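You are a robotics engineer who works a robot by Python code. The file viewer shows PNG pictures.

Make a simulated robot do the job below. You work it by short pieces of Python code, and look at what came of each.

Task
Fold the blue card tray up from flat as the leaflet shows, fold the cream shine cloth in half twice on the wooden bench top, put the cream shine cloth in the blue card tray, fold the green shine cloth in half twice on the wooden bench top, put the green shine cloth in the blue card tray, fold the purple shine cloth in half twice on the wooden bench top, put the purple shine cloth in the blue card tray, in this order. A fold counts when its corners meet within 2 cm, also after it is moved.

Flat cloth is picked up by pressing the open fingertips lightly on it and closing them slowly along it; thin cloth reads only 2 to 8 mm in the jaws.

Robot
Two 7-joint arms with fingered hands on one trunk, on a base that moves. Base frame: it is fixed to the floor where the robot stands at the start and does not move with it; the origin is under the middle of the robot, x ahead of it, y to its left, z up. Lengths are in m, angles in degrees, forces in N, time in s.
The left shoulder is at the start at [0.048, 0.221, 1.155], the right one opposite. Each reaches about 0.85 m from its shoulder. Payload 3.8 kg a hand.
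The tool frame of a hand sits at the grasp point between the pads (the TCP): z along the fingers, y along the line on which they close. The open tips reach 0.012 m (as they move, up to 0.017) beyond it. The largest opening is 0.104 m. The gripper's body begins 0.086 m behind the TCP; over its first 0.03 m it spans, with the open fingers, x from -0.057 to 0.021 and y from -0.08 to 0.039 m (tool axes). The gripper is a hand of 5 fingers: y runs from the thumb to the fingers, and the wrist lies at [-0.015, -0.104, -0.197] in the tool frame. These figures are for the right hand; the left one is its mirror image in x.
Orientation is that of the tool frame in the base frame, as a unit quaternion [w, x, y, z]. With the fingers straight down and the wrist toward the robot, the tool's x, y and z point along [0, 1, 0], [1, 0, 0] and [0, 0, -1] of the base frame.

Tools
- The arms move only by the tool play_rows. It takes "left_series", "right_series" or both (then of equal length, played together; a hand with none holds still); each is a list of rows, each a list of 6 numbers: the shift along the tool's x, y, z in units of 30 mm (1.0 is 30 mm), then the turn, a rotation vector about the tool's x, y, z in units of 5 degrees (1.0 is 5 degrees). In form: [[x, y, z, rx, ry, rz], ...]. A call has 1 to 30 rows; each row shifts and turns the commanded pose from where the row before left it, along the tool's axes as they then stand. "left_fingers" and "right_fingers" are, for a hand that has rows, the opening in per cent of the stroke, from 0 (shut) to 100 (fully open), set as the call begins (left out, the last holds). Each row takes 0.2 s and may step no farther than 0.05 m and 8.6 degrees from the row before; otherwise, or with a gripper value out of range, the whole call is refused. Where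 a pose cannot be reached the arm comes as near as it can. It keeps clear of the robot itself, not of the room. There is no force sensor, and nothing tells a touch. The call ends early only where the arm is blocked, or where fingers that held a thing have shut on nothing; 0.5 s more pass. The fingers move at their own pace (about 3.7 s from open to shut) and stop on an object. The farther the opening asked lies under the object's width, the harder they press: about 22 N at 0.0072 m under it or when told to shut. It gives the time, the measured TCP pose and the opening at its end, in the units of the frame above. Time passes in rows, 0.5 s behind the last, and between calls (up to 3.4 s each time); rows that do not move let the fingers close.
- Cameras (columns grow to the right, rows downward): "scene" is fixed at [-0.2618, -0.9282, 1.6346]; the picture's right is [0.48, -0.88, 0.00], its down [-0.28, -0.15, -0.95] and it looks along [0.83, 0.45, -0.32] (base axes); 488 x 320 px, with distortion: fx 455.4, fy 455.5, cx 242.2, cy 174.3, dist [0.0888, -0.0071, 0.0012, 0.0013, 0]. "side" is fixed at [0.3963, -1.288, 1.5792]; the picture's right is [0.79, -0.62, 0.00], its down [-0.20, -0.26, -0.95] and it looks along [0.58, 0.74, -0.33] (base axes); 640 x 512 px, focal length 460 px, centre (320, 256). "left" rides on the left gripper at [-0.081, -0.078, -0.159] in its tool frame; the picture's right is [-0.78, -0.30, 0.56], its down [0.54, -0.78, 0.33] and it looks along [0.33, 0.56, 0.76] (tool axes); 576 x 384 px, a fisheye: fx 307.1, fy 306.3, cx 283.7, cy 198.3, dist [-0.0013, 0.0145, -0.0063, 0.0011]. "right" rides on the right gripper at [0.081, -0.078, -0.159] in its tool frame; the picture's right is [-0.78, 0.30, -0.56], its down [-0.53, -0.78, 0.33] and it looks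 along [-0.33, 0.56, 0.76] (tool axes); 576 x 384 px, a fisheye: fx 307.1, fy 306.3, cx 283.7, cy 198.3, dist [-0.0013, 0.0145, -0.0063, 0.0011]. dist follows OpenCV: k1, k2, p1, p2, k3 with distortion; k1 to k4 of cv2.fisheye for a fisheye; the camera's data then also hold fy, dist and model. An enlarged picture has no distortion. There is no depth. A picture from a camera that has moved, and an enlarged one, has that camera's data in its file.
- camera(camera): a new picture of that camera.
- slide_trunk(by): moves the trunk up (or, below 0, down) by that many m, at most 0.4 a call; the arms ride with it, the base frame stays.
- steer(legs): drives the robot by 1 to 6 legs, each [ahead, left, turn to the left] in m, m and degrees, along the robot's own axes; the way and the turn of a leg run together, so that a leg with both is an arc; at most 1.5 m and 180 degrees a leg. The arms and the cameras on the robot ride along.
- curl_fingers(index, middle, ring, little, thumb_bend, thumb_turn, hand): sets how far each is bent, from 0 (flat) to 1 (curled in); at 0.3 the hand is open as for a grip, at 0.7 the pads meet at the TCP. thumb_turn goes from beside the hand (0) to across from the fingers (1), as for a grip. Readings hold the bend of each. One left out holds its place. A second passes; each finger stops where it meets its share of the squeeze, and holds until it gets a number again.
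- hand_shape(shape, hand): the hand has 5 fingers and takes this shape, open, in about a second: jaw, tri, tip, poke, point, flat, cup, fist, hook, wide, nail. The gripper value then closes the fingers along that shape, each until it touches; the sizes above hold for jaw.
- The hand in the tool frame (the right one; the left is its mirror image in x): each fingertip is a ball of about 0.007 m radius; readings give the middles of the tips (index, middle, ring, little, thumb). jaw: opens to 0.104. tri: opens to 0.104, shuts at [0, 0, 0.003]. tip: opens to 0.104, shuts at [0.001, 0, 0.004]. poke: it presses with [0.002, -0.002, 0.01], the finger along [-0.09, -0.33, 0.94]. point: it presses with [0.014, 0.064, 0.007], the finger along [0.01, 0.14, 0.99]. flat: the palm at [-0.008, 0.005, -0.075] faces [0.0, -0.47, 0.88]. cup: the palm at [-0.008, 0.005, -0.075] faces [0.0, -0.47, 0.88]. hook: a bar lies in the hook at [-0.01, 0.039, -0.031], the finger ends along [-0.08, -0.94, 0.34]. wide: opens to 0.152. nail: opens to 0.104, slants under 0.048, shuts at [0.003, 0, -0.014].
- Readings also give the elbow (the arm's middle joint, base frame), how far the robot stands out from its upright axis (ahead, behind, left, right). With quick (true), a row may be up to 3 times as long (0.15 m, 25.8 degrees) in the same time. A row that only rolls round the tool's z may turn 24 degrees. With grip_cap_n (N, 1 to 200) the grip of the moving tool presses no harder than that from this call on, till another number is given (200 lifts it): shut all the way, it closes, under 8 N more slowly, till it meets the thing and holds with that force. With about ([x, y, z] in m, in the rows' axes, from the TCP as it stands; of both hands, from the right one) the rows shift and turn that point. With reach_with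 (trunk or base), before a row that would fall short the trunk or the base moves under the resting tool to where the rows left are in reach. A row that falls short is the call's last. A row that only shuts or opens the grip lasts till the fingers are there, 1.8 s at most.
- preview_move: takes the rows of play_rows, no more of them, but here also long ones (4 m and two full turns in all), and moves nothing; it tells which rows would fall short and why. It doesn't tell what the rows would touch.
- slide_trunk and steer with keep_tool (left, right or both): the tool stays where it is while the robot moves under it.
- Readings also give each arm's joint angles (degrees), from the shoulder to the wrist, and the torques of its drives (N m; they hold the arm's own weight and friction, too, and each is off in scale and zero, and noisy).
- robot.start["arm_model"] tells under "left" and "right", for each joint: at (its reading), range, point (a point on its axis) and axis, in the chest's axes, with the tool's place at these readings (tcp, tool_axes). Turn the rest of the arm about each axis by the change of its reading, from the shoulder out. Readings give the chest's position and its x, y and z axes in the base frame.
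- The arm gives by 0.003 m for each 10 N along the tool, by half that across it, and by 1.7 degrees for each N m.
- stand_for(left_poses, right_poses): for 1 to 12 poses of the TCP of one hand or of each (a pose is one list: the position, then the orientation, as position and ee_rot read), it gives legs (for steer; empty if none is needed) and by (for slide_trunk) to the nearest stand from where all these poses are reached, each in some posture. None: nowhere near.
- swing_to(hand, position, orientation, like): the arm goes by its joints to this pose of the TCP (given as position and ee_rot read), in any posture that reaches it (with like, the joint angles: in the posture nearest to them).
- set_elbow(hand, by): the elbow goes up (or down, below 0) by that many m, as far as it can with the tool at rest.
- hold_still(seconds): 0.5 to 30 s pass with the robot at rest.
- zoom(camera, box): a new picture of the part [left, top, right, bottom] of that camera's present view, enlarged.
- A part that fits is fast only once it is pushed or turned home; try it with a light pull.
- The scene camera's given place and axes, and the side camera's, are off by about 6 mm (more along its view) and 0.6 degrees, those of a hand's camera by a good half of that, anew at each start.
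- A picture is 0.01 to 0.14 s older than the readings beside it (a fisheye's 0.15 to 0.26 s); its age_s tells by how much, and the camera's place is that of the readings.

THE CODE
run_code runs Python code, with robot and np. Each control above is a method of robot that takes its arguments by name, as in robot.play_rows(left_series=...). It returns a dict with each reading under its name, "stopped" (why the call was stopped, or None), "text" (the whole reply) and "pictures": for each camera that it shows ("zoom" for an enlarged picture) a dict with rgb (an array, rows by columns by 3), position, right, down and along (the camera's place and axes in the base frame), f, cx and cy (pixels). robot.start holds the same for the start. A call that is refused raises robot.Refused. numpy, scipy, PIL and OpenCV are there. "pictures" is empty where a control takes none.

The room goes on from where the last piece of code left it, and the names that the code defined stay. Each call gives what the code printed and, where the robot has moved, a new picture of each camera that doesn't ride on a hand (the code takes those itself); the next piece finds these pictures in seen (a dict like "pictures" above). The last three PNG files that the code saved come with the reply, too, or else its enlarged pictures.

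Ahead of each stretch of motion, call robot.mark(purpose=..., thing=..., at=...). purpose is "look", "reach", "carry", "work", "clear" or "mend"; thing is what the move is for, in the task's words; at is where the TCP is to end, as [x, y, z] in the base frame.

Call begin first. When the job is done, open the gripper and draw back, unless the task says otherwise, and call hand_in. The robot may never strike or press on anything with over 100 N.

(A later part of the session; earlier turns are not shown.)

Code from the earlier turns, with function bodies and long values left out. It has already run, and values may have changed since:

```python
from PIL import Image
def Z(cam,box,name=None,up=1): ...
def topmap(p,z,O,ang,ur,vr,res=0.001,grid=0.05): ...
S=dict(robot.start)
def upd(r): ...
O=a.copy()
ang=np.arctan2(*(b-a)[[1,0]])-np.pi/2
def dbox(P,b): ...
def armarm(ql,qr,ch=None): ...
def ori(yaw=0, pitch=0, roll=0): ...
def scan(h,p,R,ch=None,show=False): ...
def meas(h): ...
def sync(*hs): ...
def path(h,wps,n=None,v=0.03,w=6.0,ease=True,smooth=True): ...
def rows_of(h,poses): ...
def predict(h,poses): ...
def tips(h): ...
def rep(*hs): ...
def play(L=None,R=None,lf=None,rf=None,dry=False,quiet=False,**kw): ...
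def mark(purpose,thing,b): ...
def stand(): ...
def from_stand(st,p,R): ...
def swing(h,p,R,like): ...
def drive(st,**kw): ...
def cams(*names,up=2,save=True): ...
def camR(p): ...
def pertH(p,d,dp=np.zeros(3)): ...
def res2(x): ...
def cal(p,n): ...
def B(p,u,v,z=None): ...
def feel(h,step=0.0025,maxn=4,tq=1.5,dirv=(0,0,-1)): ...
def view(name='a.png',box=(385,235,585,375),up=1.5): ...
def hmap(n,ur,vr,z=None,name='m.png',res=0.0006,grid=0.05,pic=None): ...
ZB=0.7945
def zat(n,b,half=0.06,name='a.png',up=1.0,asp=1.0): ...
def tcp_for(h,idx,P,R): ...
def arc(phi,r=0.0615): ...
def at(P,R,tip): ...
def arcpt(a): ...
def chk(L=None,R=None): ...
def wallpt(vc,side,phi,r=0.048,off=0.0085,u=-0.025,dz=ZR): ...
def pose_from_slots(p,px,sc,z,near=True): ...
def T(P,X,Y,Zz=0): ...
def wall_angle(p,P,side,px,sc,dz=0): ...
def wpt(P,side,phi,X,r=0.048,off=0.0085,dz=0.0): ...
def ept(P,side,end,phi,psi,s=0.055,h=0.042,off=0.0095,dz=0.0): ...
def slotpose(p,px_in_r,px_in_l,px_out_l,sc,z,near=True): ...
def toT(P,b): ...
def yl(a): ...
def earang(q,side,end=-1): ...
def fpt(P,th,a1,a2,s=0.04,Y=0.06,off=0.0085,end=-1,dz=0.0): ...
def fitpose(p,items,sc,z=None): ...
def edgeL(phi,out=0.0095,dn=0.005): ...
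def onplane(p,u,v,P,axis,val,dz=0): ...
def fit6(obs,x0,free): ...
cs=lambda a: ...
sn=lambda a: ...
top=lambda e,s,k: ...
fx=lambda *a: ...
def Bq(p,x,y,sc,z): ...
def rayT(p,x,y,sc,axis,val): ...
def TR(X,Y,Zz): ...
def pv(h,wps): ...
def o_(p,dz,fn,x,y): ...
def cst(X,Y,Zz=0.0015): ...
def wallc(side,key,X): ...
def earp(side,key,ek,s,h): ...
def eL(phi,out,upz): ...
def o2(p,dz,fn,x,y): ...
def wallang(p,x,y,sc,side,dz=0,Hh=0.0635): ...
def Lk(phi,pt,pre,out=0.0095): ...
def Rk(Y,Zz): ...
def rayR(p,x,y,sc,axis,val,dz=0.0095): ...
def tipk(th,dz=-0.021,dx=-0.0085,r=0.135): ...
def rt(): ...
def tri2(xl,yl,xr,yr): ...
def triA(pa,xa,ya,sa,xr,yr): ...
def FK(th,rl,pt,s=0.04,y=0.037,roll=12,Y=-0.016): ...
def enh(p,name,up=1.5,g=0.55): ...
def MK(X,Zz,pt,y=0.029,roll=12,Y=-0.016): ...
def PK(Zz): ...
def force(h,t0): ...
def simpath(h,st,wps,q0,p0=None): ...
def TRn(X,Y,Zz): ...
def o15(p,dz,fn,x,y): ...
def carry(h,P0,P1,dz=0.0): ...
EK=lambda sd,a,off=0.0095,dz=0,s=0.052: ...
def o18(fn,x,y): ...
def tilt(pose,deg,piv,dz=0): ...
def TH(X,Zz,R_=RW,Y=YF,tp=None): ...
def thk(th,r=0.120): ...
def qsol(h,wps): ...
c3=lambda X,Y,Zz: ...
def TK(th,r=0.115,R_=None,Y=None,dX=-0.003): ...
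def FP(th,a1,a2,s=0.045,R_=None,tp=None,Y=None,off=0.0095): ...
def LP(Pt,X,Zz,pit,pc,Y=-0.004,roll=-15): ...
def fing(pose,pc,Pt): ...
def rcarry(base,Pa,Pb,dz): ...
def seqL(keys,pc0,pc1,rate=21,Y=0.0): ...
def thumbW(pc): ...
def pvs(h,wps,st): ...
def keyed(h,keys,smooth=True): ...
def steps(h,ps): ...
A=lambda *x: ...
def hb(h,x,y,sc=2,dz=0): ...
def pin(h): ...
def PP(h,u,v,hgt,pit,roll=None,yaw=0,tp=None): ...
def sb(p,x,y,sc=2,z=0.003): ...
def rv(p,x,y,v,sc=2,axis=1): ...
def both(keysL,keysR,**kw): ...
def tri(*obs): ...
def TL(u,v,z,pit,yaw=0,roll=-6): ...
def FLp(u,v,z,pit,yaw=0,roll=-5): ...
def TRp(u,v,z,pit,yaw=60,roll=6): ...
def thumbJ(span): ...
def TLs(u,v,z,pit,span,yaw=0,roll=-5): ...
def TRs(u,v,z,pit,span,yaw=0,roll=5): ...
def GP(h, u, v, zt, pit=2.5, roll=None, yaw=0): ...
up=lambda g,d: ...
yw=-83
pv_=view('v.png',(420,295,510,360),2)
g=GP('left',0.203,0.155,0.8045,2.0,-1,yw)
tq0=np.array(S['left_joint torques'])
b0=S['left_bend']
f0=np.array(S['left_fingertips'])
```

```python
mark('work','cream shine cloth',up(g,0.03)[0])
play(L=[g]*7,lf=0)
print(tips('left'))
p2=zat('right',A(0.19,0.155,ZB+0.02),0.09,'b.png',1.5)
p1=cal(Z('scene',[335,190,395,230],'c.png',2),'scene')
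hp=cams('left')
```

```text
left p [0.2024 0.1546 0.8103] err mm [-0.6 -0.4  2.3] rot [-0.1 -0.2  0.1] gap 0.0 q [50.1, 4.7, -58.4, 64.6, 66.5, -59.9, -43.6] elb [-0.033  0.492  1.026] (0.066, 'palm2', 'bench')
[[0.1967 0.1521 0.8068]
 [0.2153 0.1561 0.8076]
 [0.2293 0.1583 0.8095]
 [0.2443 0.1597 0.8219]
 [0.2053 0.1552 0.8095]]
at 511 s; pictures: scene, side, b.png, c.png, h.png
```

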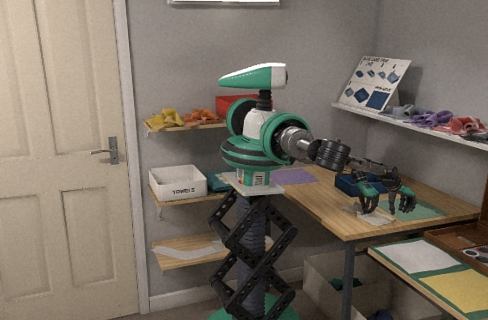

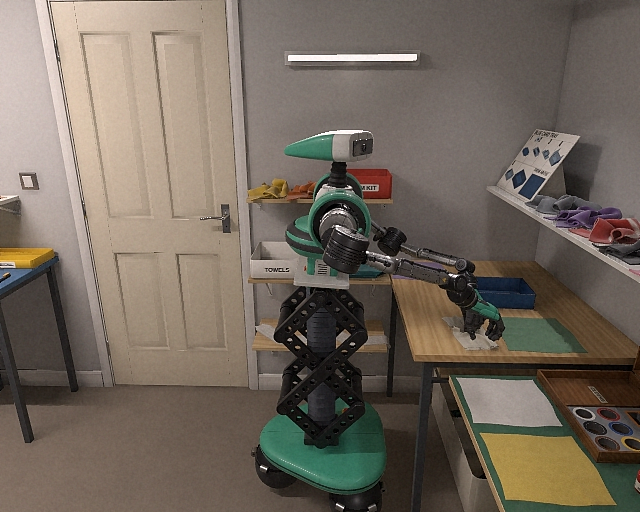

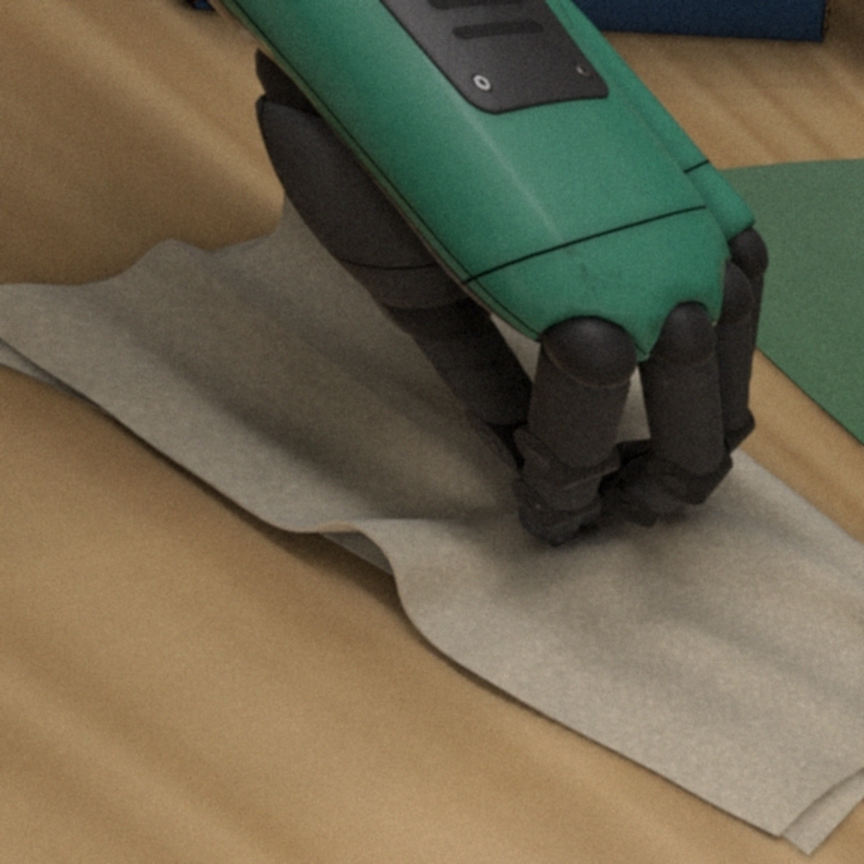

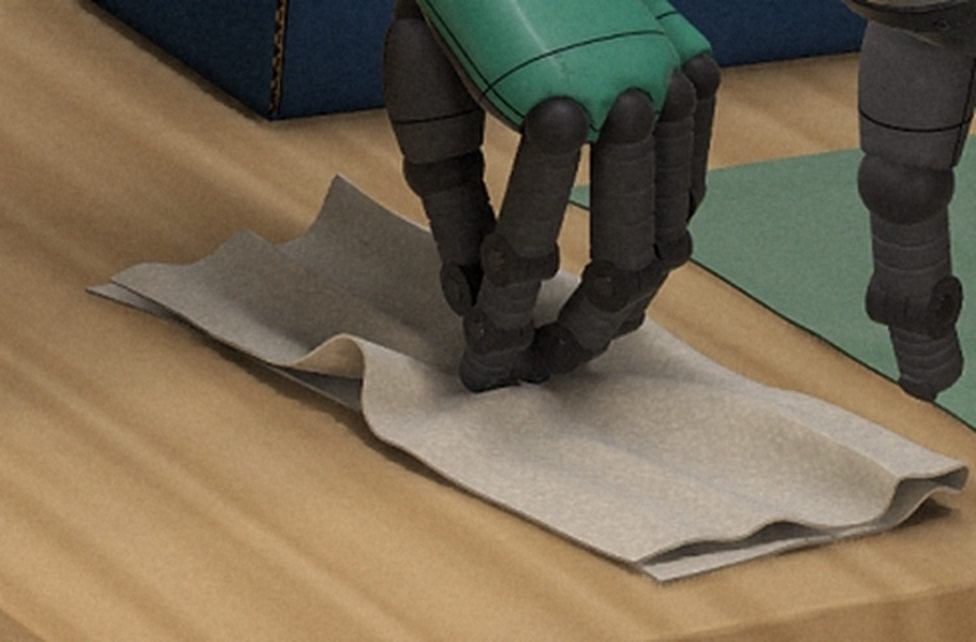

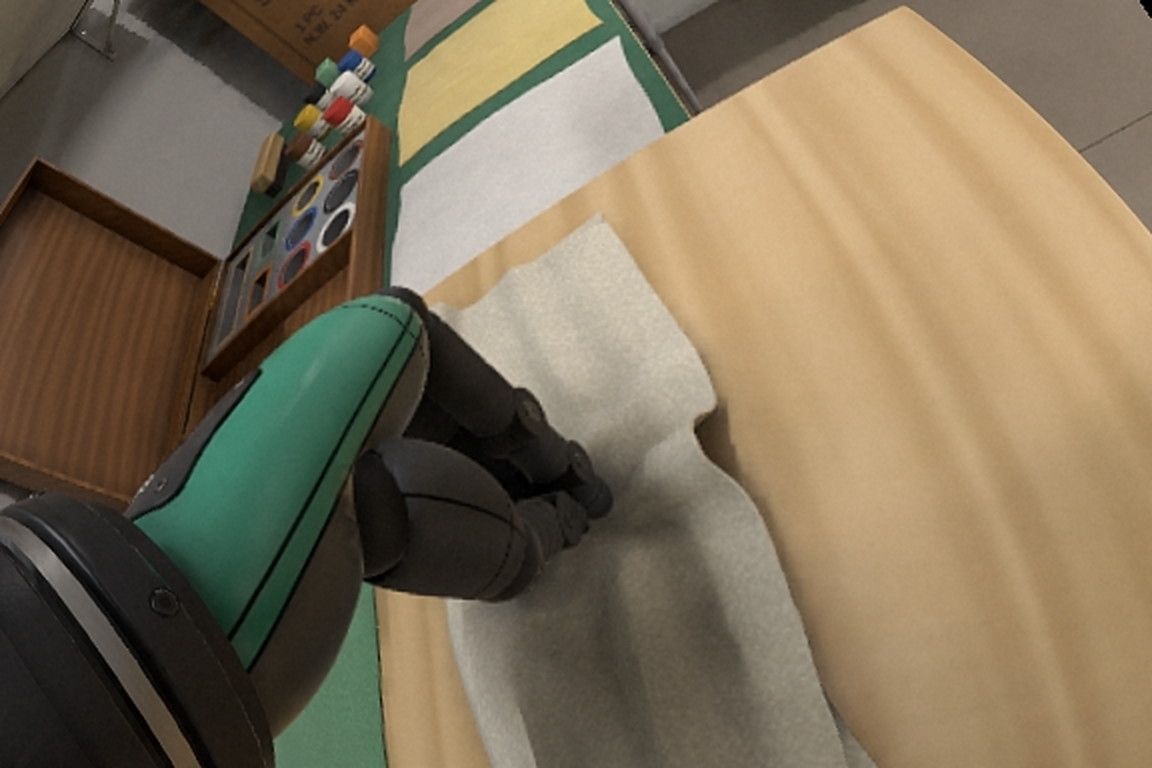

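```python
mark('mend','cream shine cloth',up(g,0.016)[0])
play(L=[up(g,0.005),up(g,0.011)],quiet=True)
play(L=[up(g,0.014)]+[up(g,0.016)]*6,lf=33)
print(tips('left'),S['left_fingertips'])
p2=zat('right',A(0.19,0.155,ZB+0.02),0.15,'b.png',1.5)
p1=cal(Z('scene',[335,190,395,230],'c.png',2),'scene')
Image.fromarray(topmap(p1,ZB+0.003,O,ang,(0.10,0.33),(0.0,0.32),0.0004,0.02)).save('m1.png')
```

```text
left p [0.2034 0.1547 0.8249] err mm [ 0.4 -0.3  0.9] rot [-0.1 -0.1  0.2] gap 0.0492 q [50.9, 5.3, -58.0, 66.7, 66.3, -61.5, -41.8] elb [-0.031  0.496  1.029] (0.081, 'palm2', 'bench')
[[0.2014 0.1221 0.8229]
 [0.2182 0.1234 0.8226]
 [0.2342 0.1259 0.8258]
 [0.2508 0.1258 0.8378]
 [0.1997 0.1872 0.8208]] [[-0.0061, 0.032, 0.0033], [0.0108, 0.0328, 0.0033], [0.0269, 0.0324, -0.0002], [0.0432, 0.035, -0.0123], [0.0004, -0.0328, 0.0029]]
at 514 s; pictures: scene, side, b.png, c.png, m1.png
```

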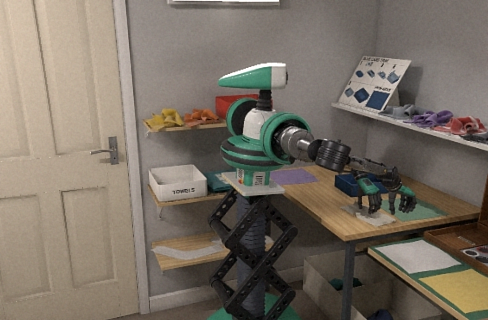

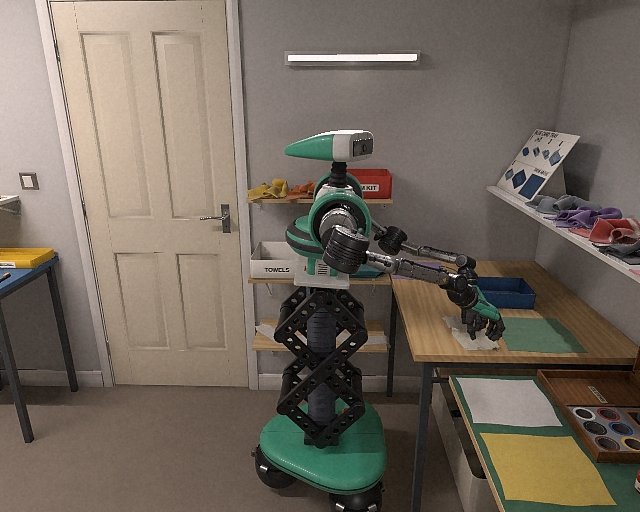

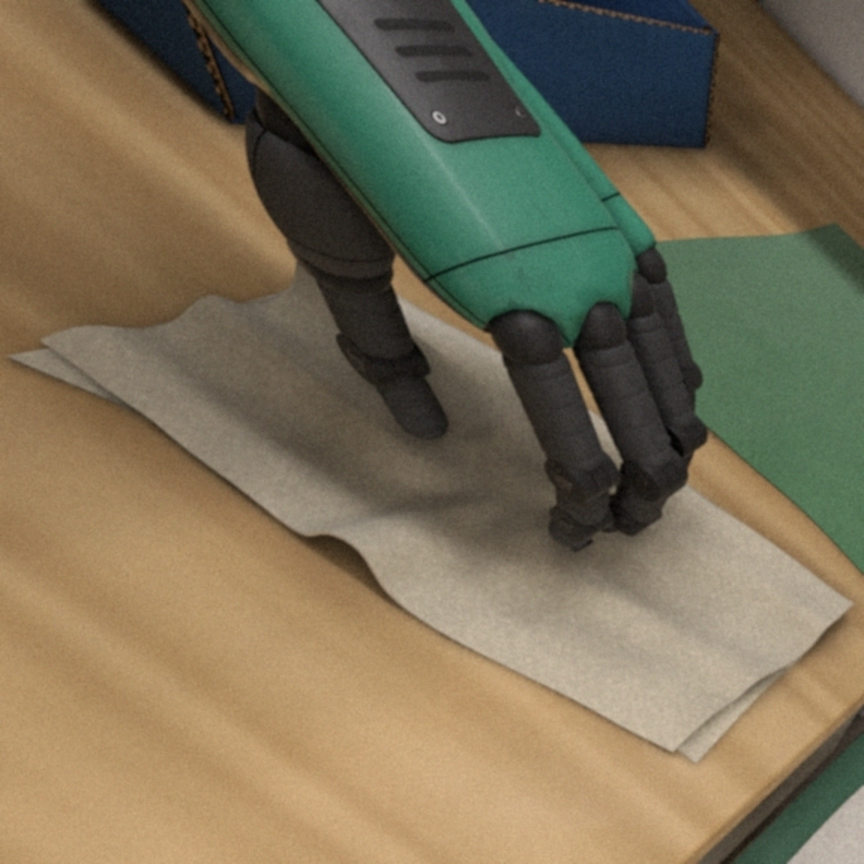

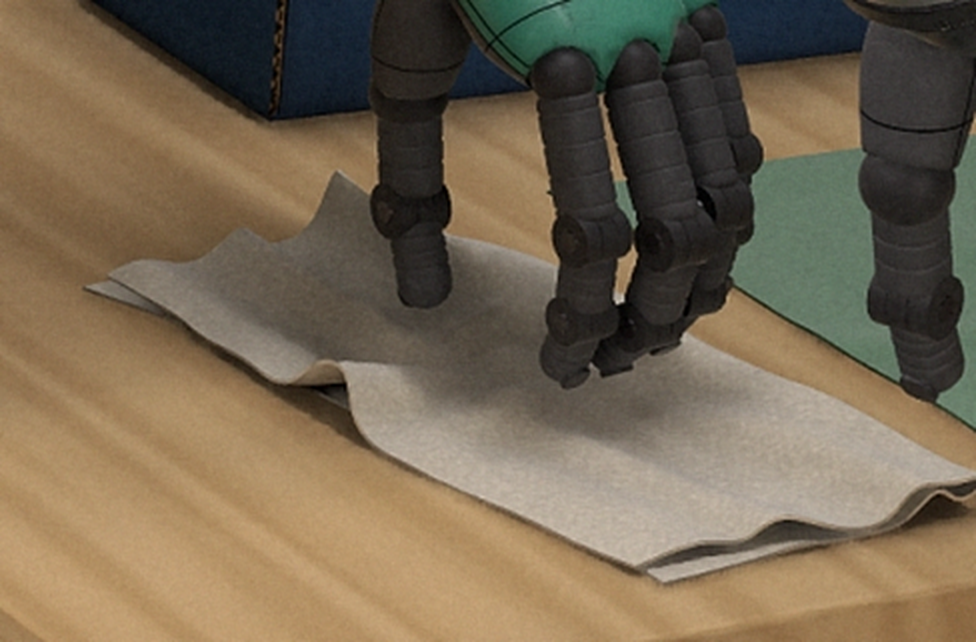

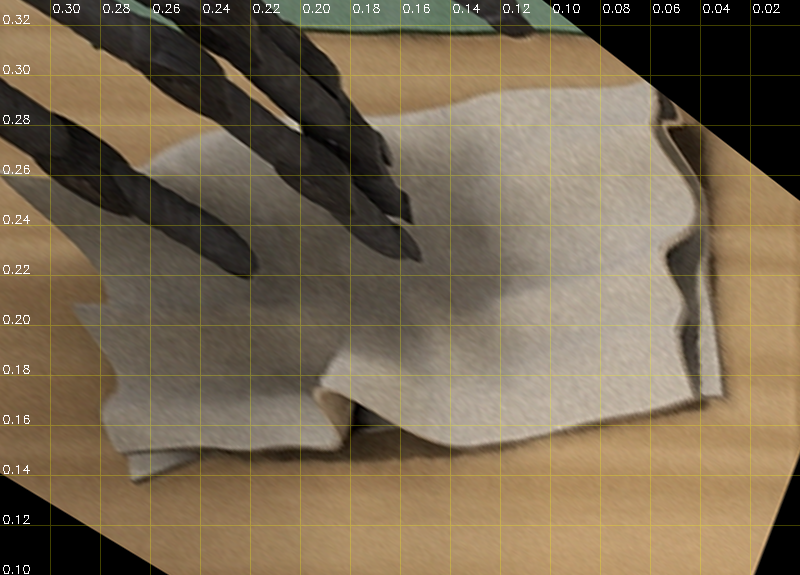

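```python
g=GP('left',0.206,0.157,0.8052,0.5,-1.5,yw)
mark('mend','cream shine cloth',g[0])
r=both([(4,g)],None,lf=36)
print(tips('left'))
play(L=[g]*10,lf=0)
print(tips('left'),S['left_fingertips'])
p2=zat('right',A(0.19,0.155,ZB+0.02),0.15,'b.png',1.5)
p1=cal(Z('scene',[335,190,395,230],'c.png',2),'scene')
hp=cams('left')
```

```text
(np.float64(0.0049), np.float64(0.5))
 chk left err 0.0001 (0.064, 'palm2', 'bench') [ 51.   4. -59.  62.  67. -61. -44.] [-0.03   0.486  1.031]
 armarm (0.213, 'palm2', 'palm2')
left p [0.2056 0.1567 0.811 ] err mm [-0.4 -0.3  2.3] rot [-0.1 -0.   0.1] gap 0.0541 q [51.3, 3.7, -58.5, 62.7, 66.3, -61.4, -43.3] elb [-0.03   0.487  1.031] (0.067, 'palm2', 'bench')
[[0.2039 0.1216 0.8076]
 [0.2214 0.1237 0.8065]
 [0.2369 0.125  0.8104]
 [0.2531 0.1256 0.8225]
 [0.2011 0.192  0.8081]]
left p [0.2063 0.1572 0.8117] err mm [0.3 0.2 3. ] rot [-0.  -0.1  0.2] gap 0.0 q [51.4, 3.7, -58.4, 62.7, 66.3, -61.5, -43.2] elb [-0.029  0.487  1.031] (0.068, 'palm2', 'bench')
[[0.199  0.1555 0.8079]
 [0.2175 0.1552 0.8074]
 [0.234  0.161  0.8112]
 [0.2497 0.1606 0.8227]
 [0.2035 0.1708 0.807 ]] [[-0.0074, 0.0007, 0.004], [0.011, 0.0033, 0.0041], [0.0279, -0.0003, -0.0002], [0.0432, 0.0021, -0.012], [-0.001, -0.0139, 0.0046]]
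at 519 s; pictures: scene, side, b.png, c.png, h.png
```

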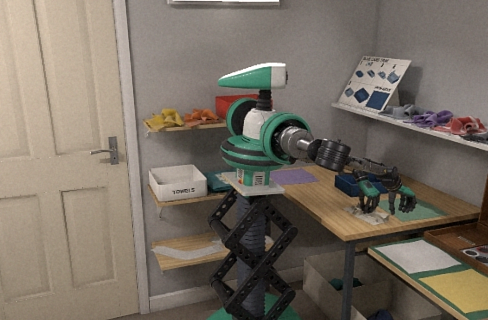

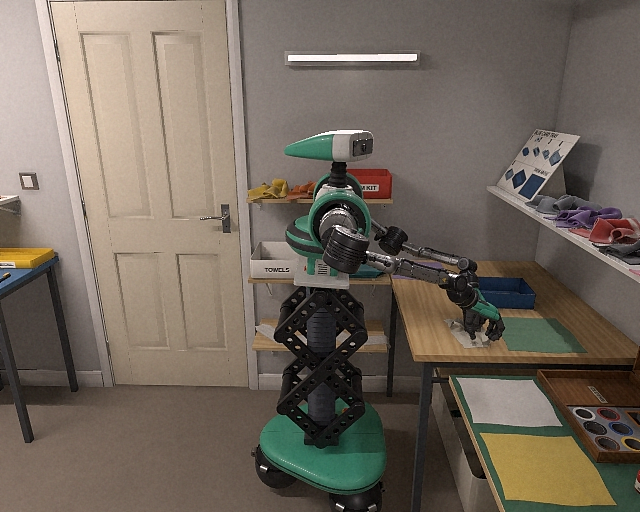

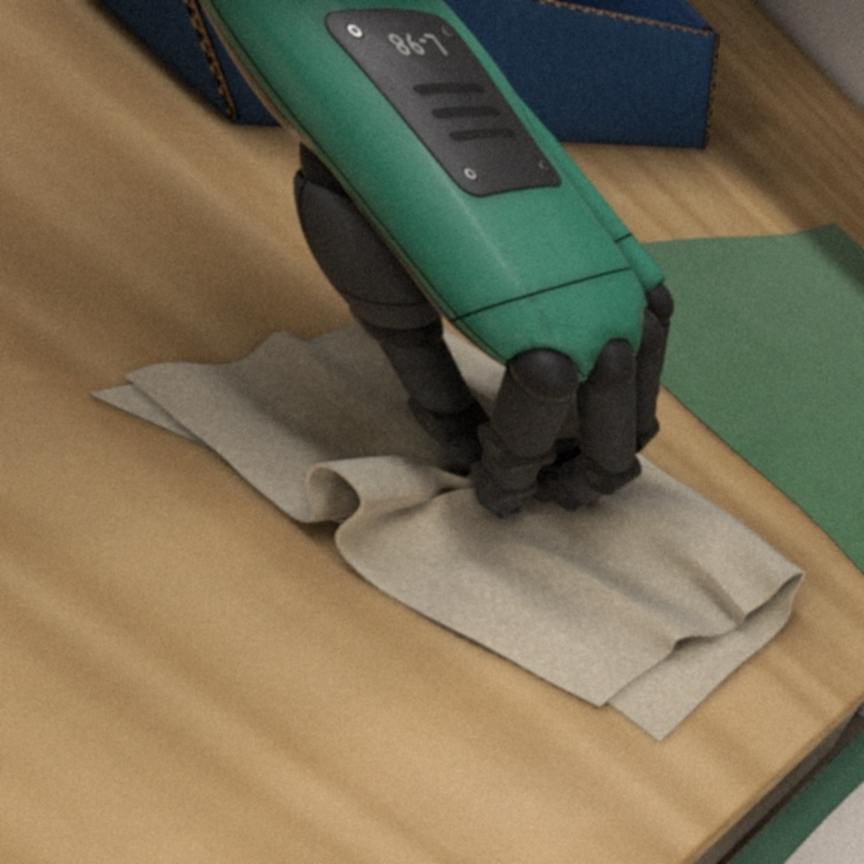

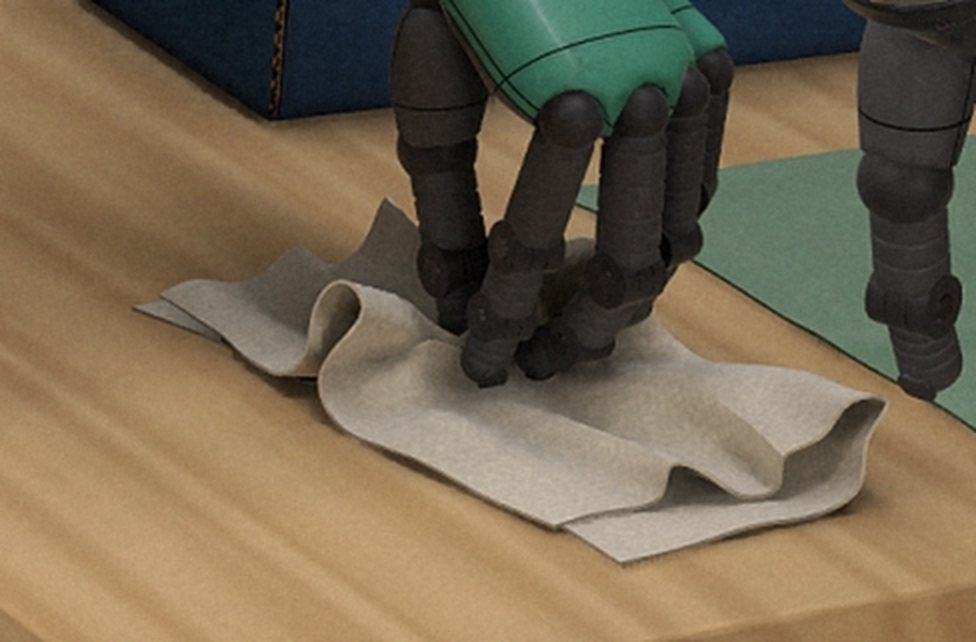

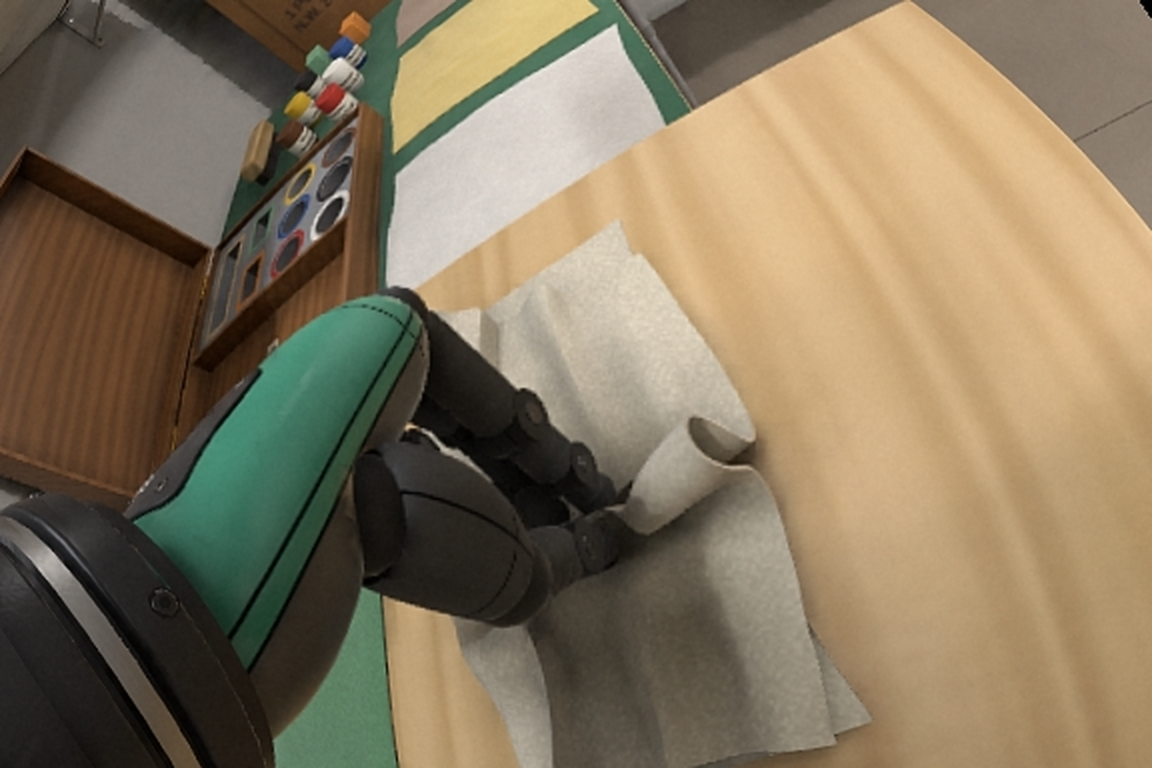

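```python
p1=cal(Z('scene',[350,203,376,223],'a.png',2),'scene')
p2=zat('right',A(0.175,0.16,ZB+0.015),0.05,'b.png',1.5)
p3=zat('left',A(0.18,0.16,ZB+0.015),0.045,'c.png',1.5)
```

```text
at 519 s; pictures: a.png, b.png, c.png
```

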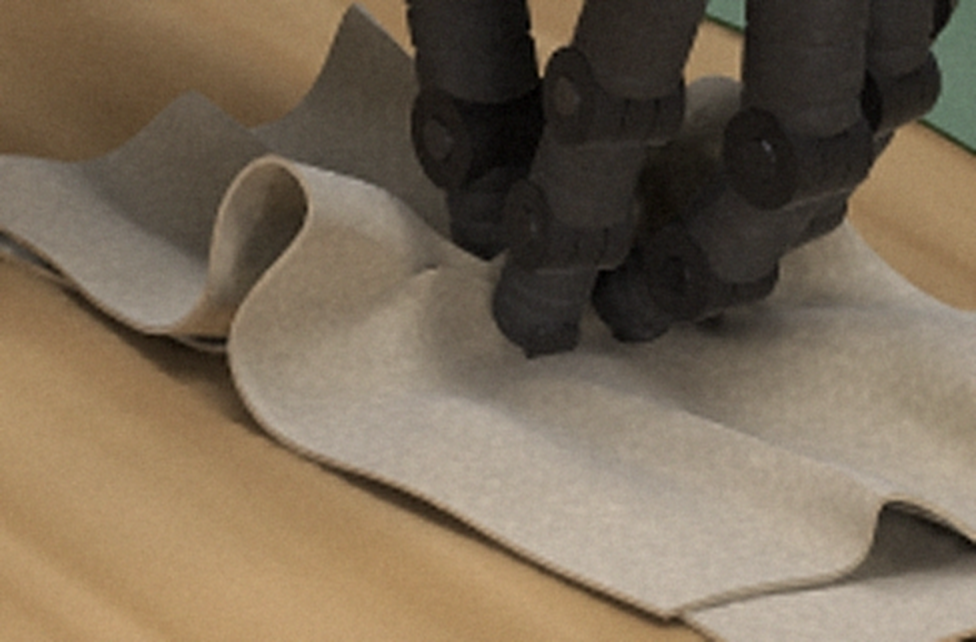

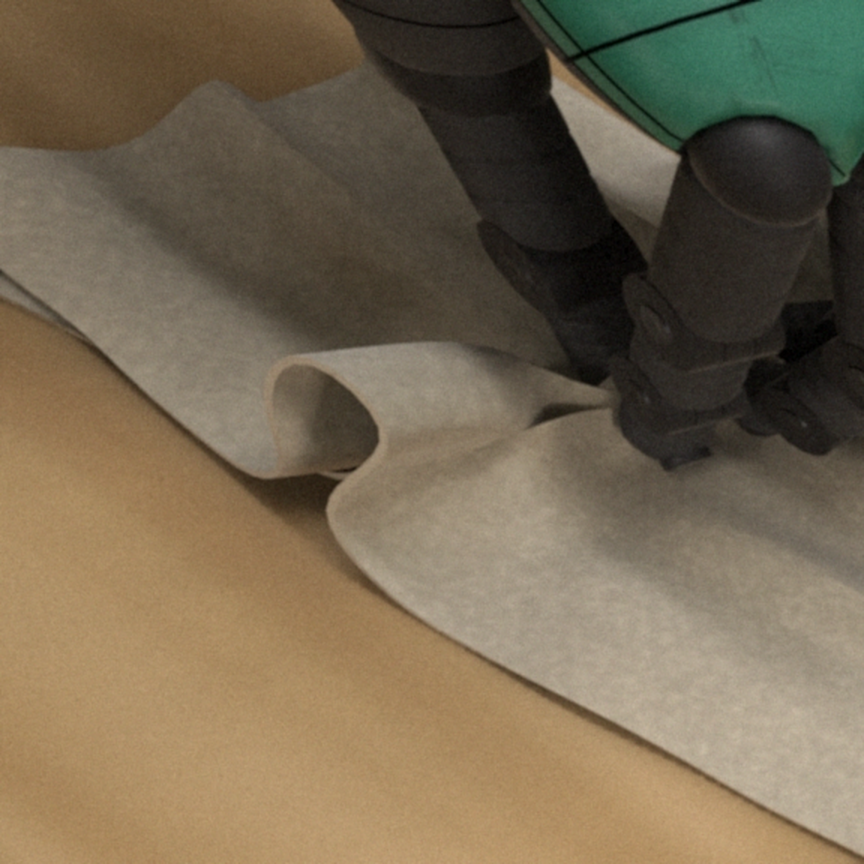

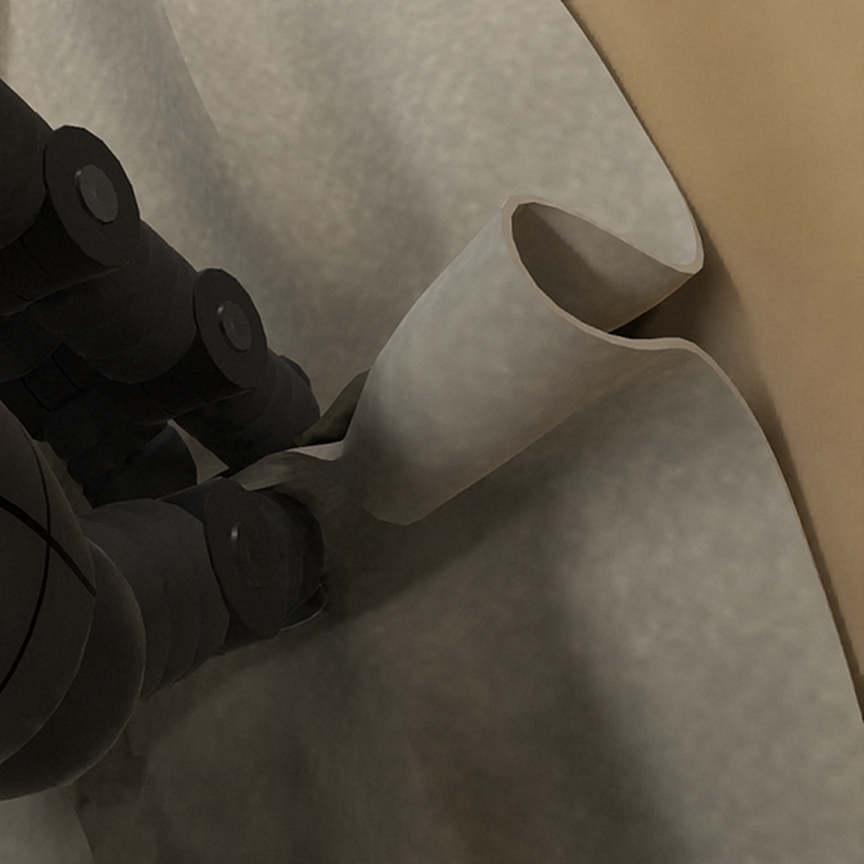

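```python
mark('work','cream shine cloth',up(g,0.05)[0])
r=both([(6,up(g,0.05))],None)
print(S['left_fingertips'])
p2=zat('right',A(0.19,0.155,ZB+0.03),0.15,'b.png',1.5)
p1=cal(Z('scene',[335,185,395,230],'c.png',2),'scene')
hp=cams('left')
```

```text
(np.float64(0.0107), np.float64(0.0))
 chk left err 0.0001 (0.069, 'palm2', 'bench') [ 54.   5. -57.  69.  66. -66. -38.] [-0.021  0.496  1.042]
 armarm (0.202, 'palm2', 'palm2')
left p [0.2062 0.1567 0.8595] err mm [ 0.2 -0.3  0.8] rot [-0.  -0.1  0.2] gap 0.0 q [54.6, 6.0, -58.5, 69.2, 67.3, -65.5, -37.6] elb [-0.02   0.498  1.044] (0.113, 'sh', 'upper')
[[-0.007, 0.0017, 0.0038], [0.0099, 0.0021, 0.0046], [0.0279, -0.0003, -0.0002], [0.0432, 0.0021, -0.012], [-0.0007, -0.013, 0.0041]]
at 521 s; pictures: scene, side, b.png, c.png, h.png
```

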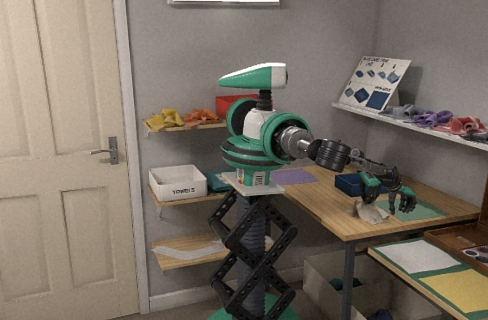

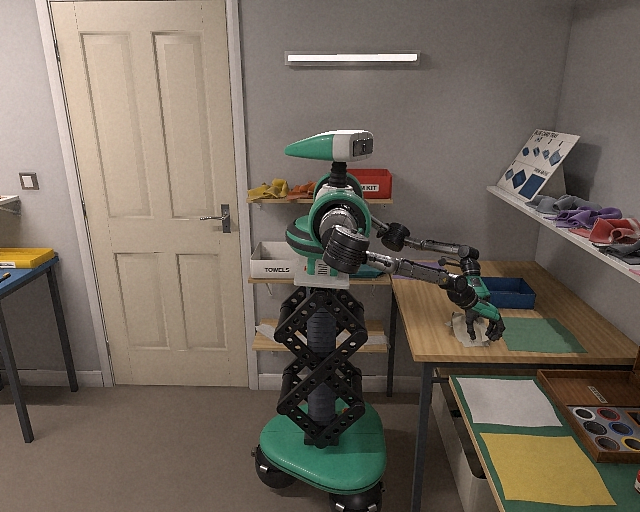

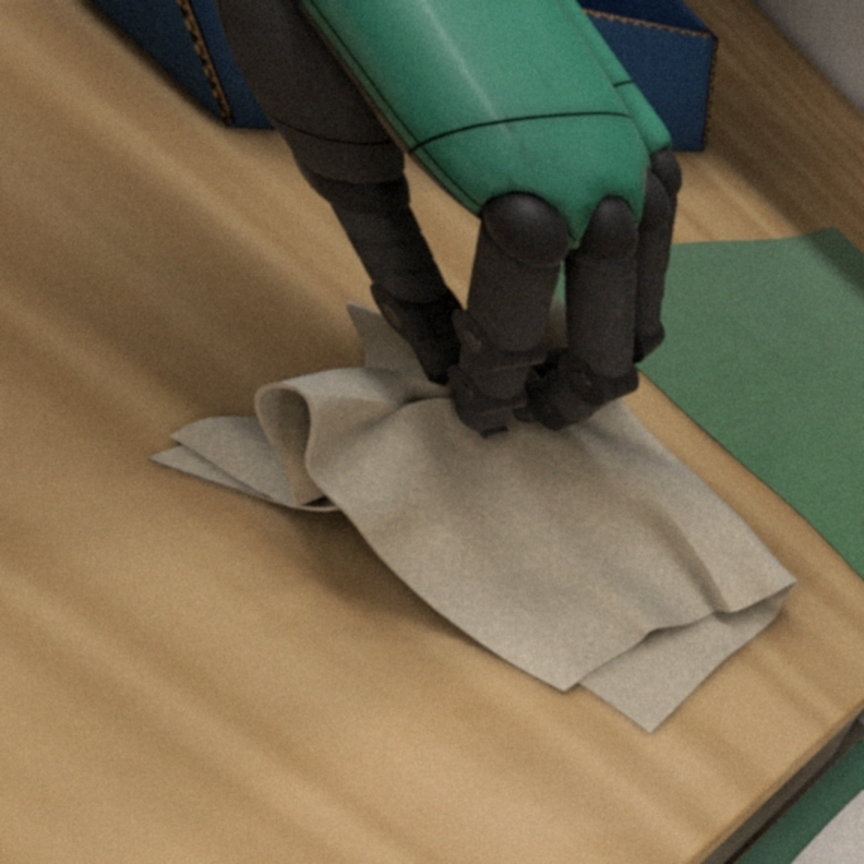

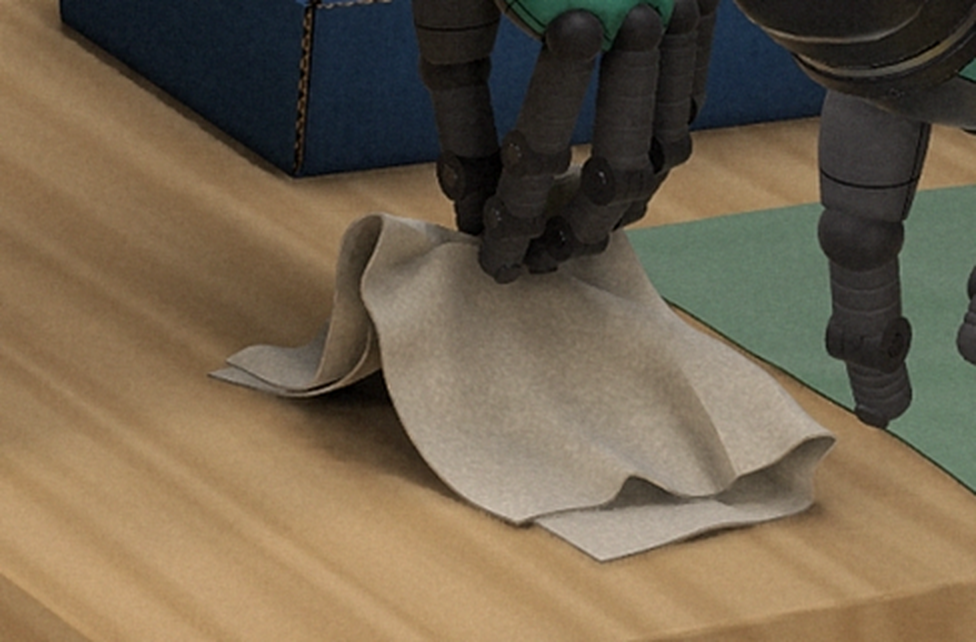

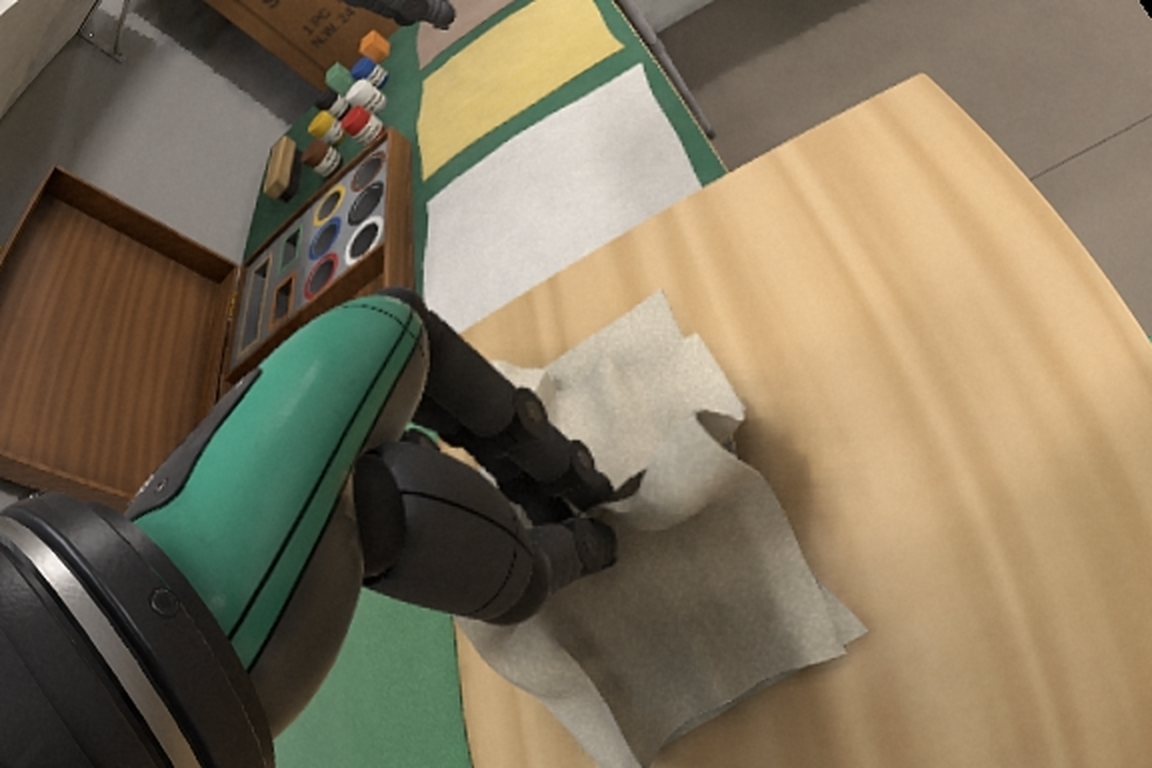

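```python
for nm,x,y in [('oL',226,360),('iL',208,376),('oR',520,524),('iR',603,560),('foldR',835,440)]:
    print('now',nm,sb(p1,x,y,2,0.002))
p0=cal(Z('scene',[335,190,395,230],'a.png',2),'scene')
for nm,x,y in [('oL',160,294),('iL',133,307),('oR',555,527),('iR',620,565)]:
    print('closed',nm,sb(p0,x,y,2,0.002))
for nm,x,y in [('oL',108,275),('iL',83,287),('oR',640,568),('iR',662,585)]:
    print('before',nm,sb(p0,x,y,2,0.002))
print(hb('left',843,655),hb('left',867,631),hb('left',697,335),hb('left',661,290))
pv_=view('v.png',(430,295,500,355),2)
```

```text
now oL [0.1532 0.2317 0.7965]
now iL [0.1403 0.2222 0.7965]
now oR [0.1663 0.0863 0.7965]
now iR [0.1743 0.0546 0.7965]
now foldR [0.2987 0.1057 0.7965]
closed oL [0.1569 0.2559 0.7965]
closed iL [0.144  0.2501 0.7965]
closed oR [0.1673 0.0734 0.7965]
closed iR [0.169  0.0461 0.7965]
before oL [0.1505 0.2742 0.7965]
before iL [0.1385 0.2687 0.7965]
before oR [0.1729 0.0425 0.7965]
before iR [0.1719 0.0312 0.7965]
[0.1477 0.2224 0.7975] [0.1372 0.2173 0.7975] [0.1605 0.0762 0.7975] [0.1687 0.0439 0.7975]
at 521 s; pictures: a.png, v.png
```

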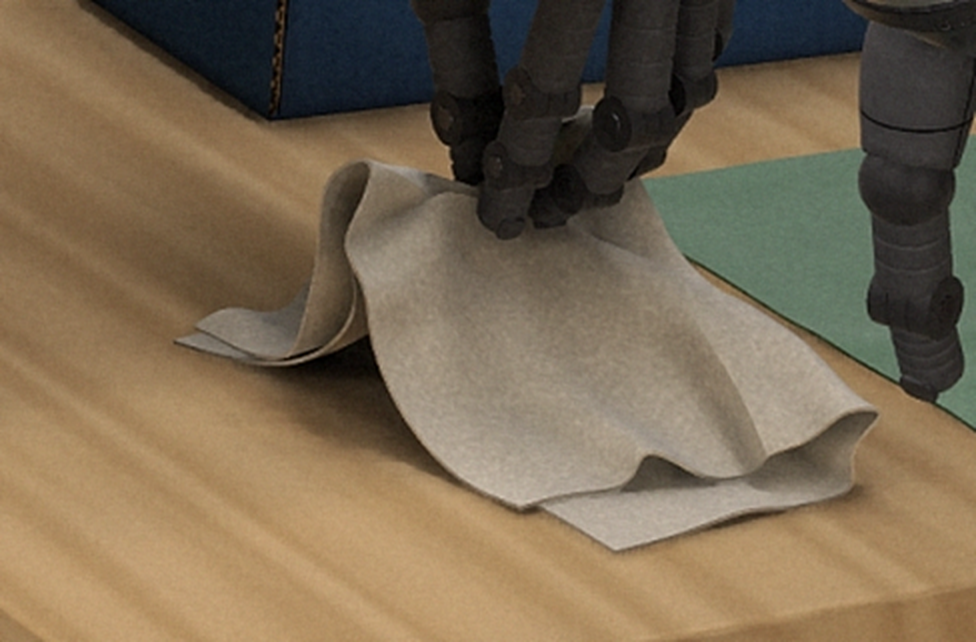

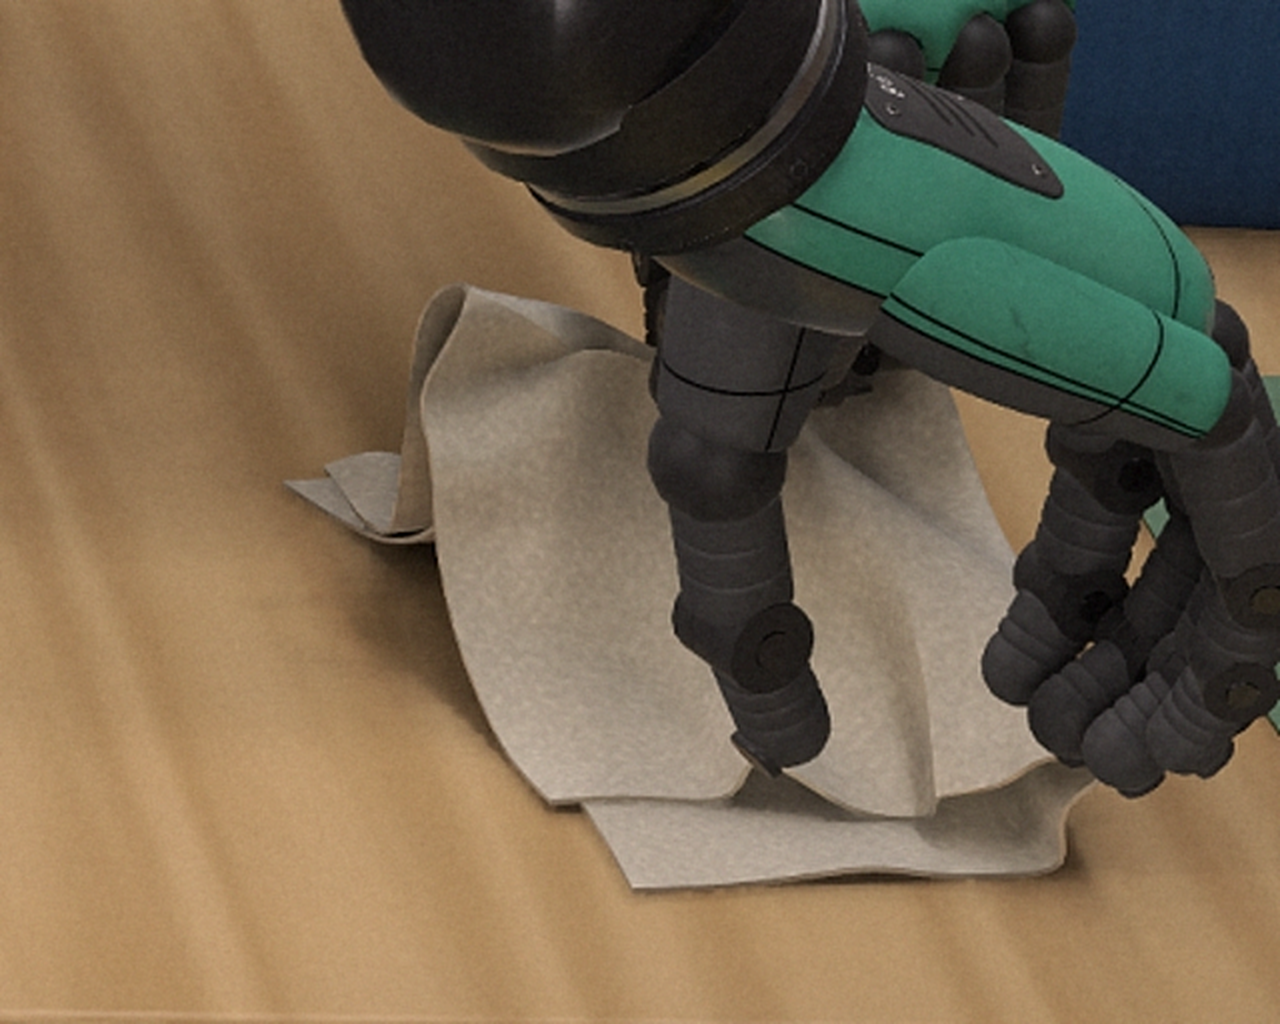

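```python
g2=GP('left',0.207,0.146,0.806,0.5,-1.5,yw)
mark('mend','cream shine cloth',g2[0])
r=both([(3,up(GP('left',0.207,0.149,0.806,0.5,-1.5,yw),0.028)),(8,g2)],None)
p1=cal(Z('scene',[335,190,395,230],'a.png',2),'scene')
r=robot.curl_fingers(index=0.42,middle=0.42,ring=0.42,little=0.42,thumb_bend=0.42,hand='left');upd(r)
print(r['stopped'],S['left_bend'],S['left_finger_gap']);rep('left');print(tips('left'))
p2=zat('right',A(0.19,0.155,ZB+0.02),0.15,'b.png',1.5)
p1=cal(Z('scene',[335,190,395,230],'c.png',2),'scene')
```

```text
(np.float64(0.0088), np.float64(0.0))
 chk left err 0.0001 (0.065, 'palm2', 'bench') [ 53.   2. -60.  60.  67. -60. -44.] [-0.026  0.477  1.036]
 armarm (0.2, 'palm2', 'palm2')
left p [0.2071 0.145  0.8129] err mm [ 0.1 -1.   3.4] rot [-0.1 -0.2  0.2] gap 0.0 q [52.5, 1.9, -59.4, 60.4, 66.7, -60.6, -43.1] elb [-0.027  0.477  1.036] (0.069, 'palm2', 'bench')
None [0.63, 0.57, 0.55, 0.47, 0.46, 1.0] 0.0446
left p [0.2071 0.1459 0.8112] err mm [ 0.1 -0.1  1.7] rot [-0.1 -0.2  0.2] gap 0.0446 q [52.4, 1.9, -59.5, 60.3, 66.7, -60.5, -43.3] elb [-0.027  0.478  1.035] (0.067, 'palm2', 'bench')
[[0.2035 0.1307 0.8071]
 [0.2208 0.1237 0.8073]
 [0.2378 0.124  0.8088]
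 [0.2576 0.1157 0.8197]
 [0.2087 0.1892 0.809 ]]
at 525 s; pictures: scene, side, a.png, b.png, c.png
```

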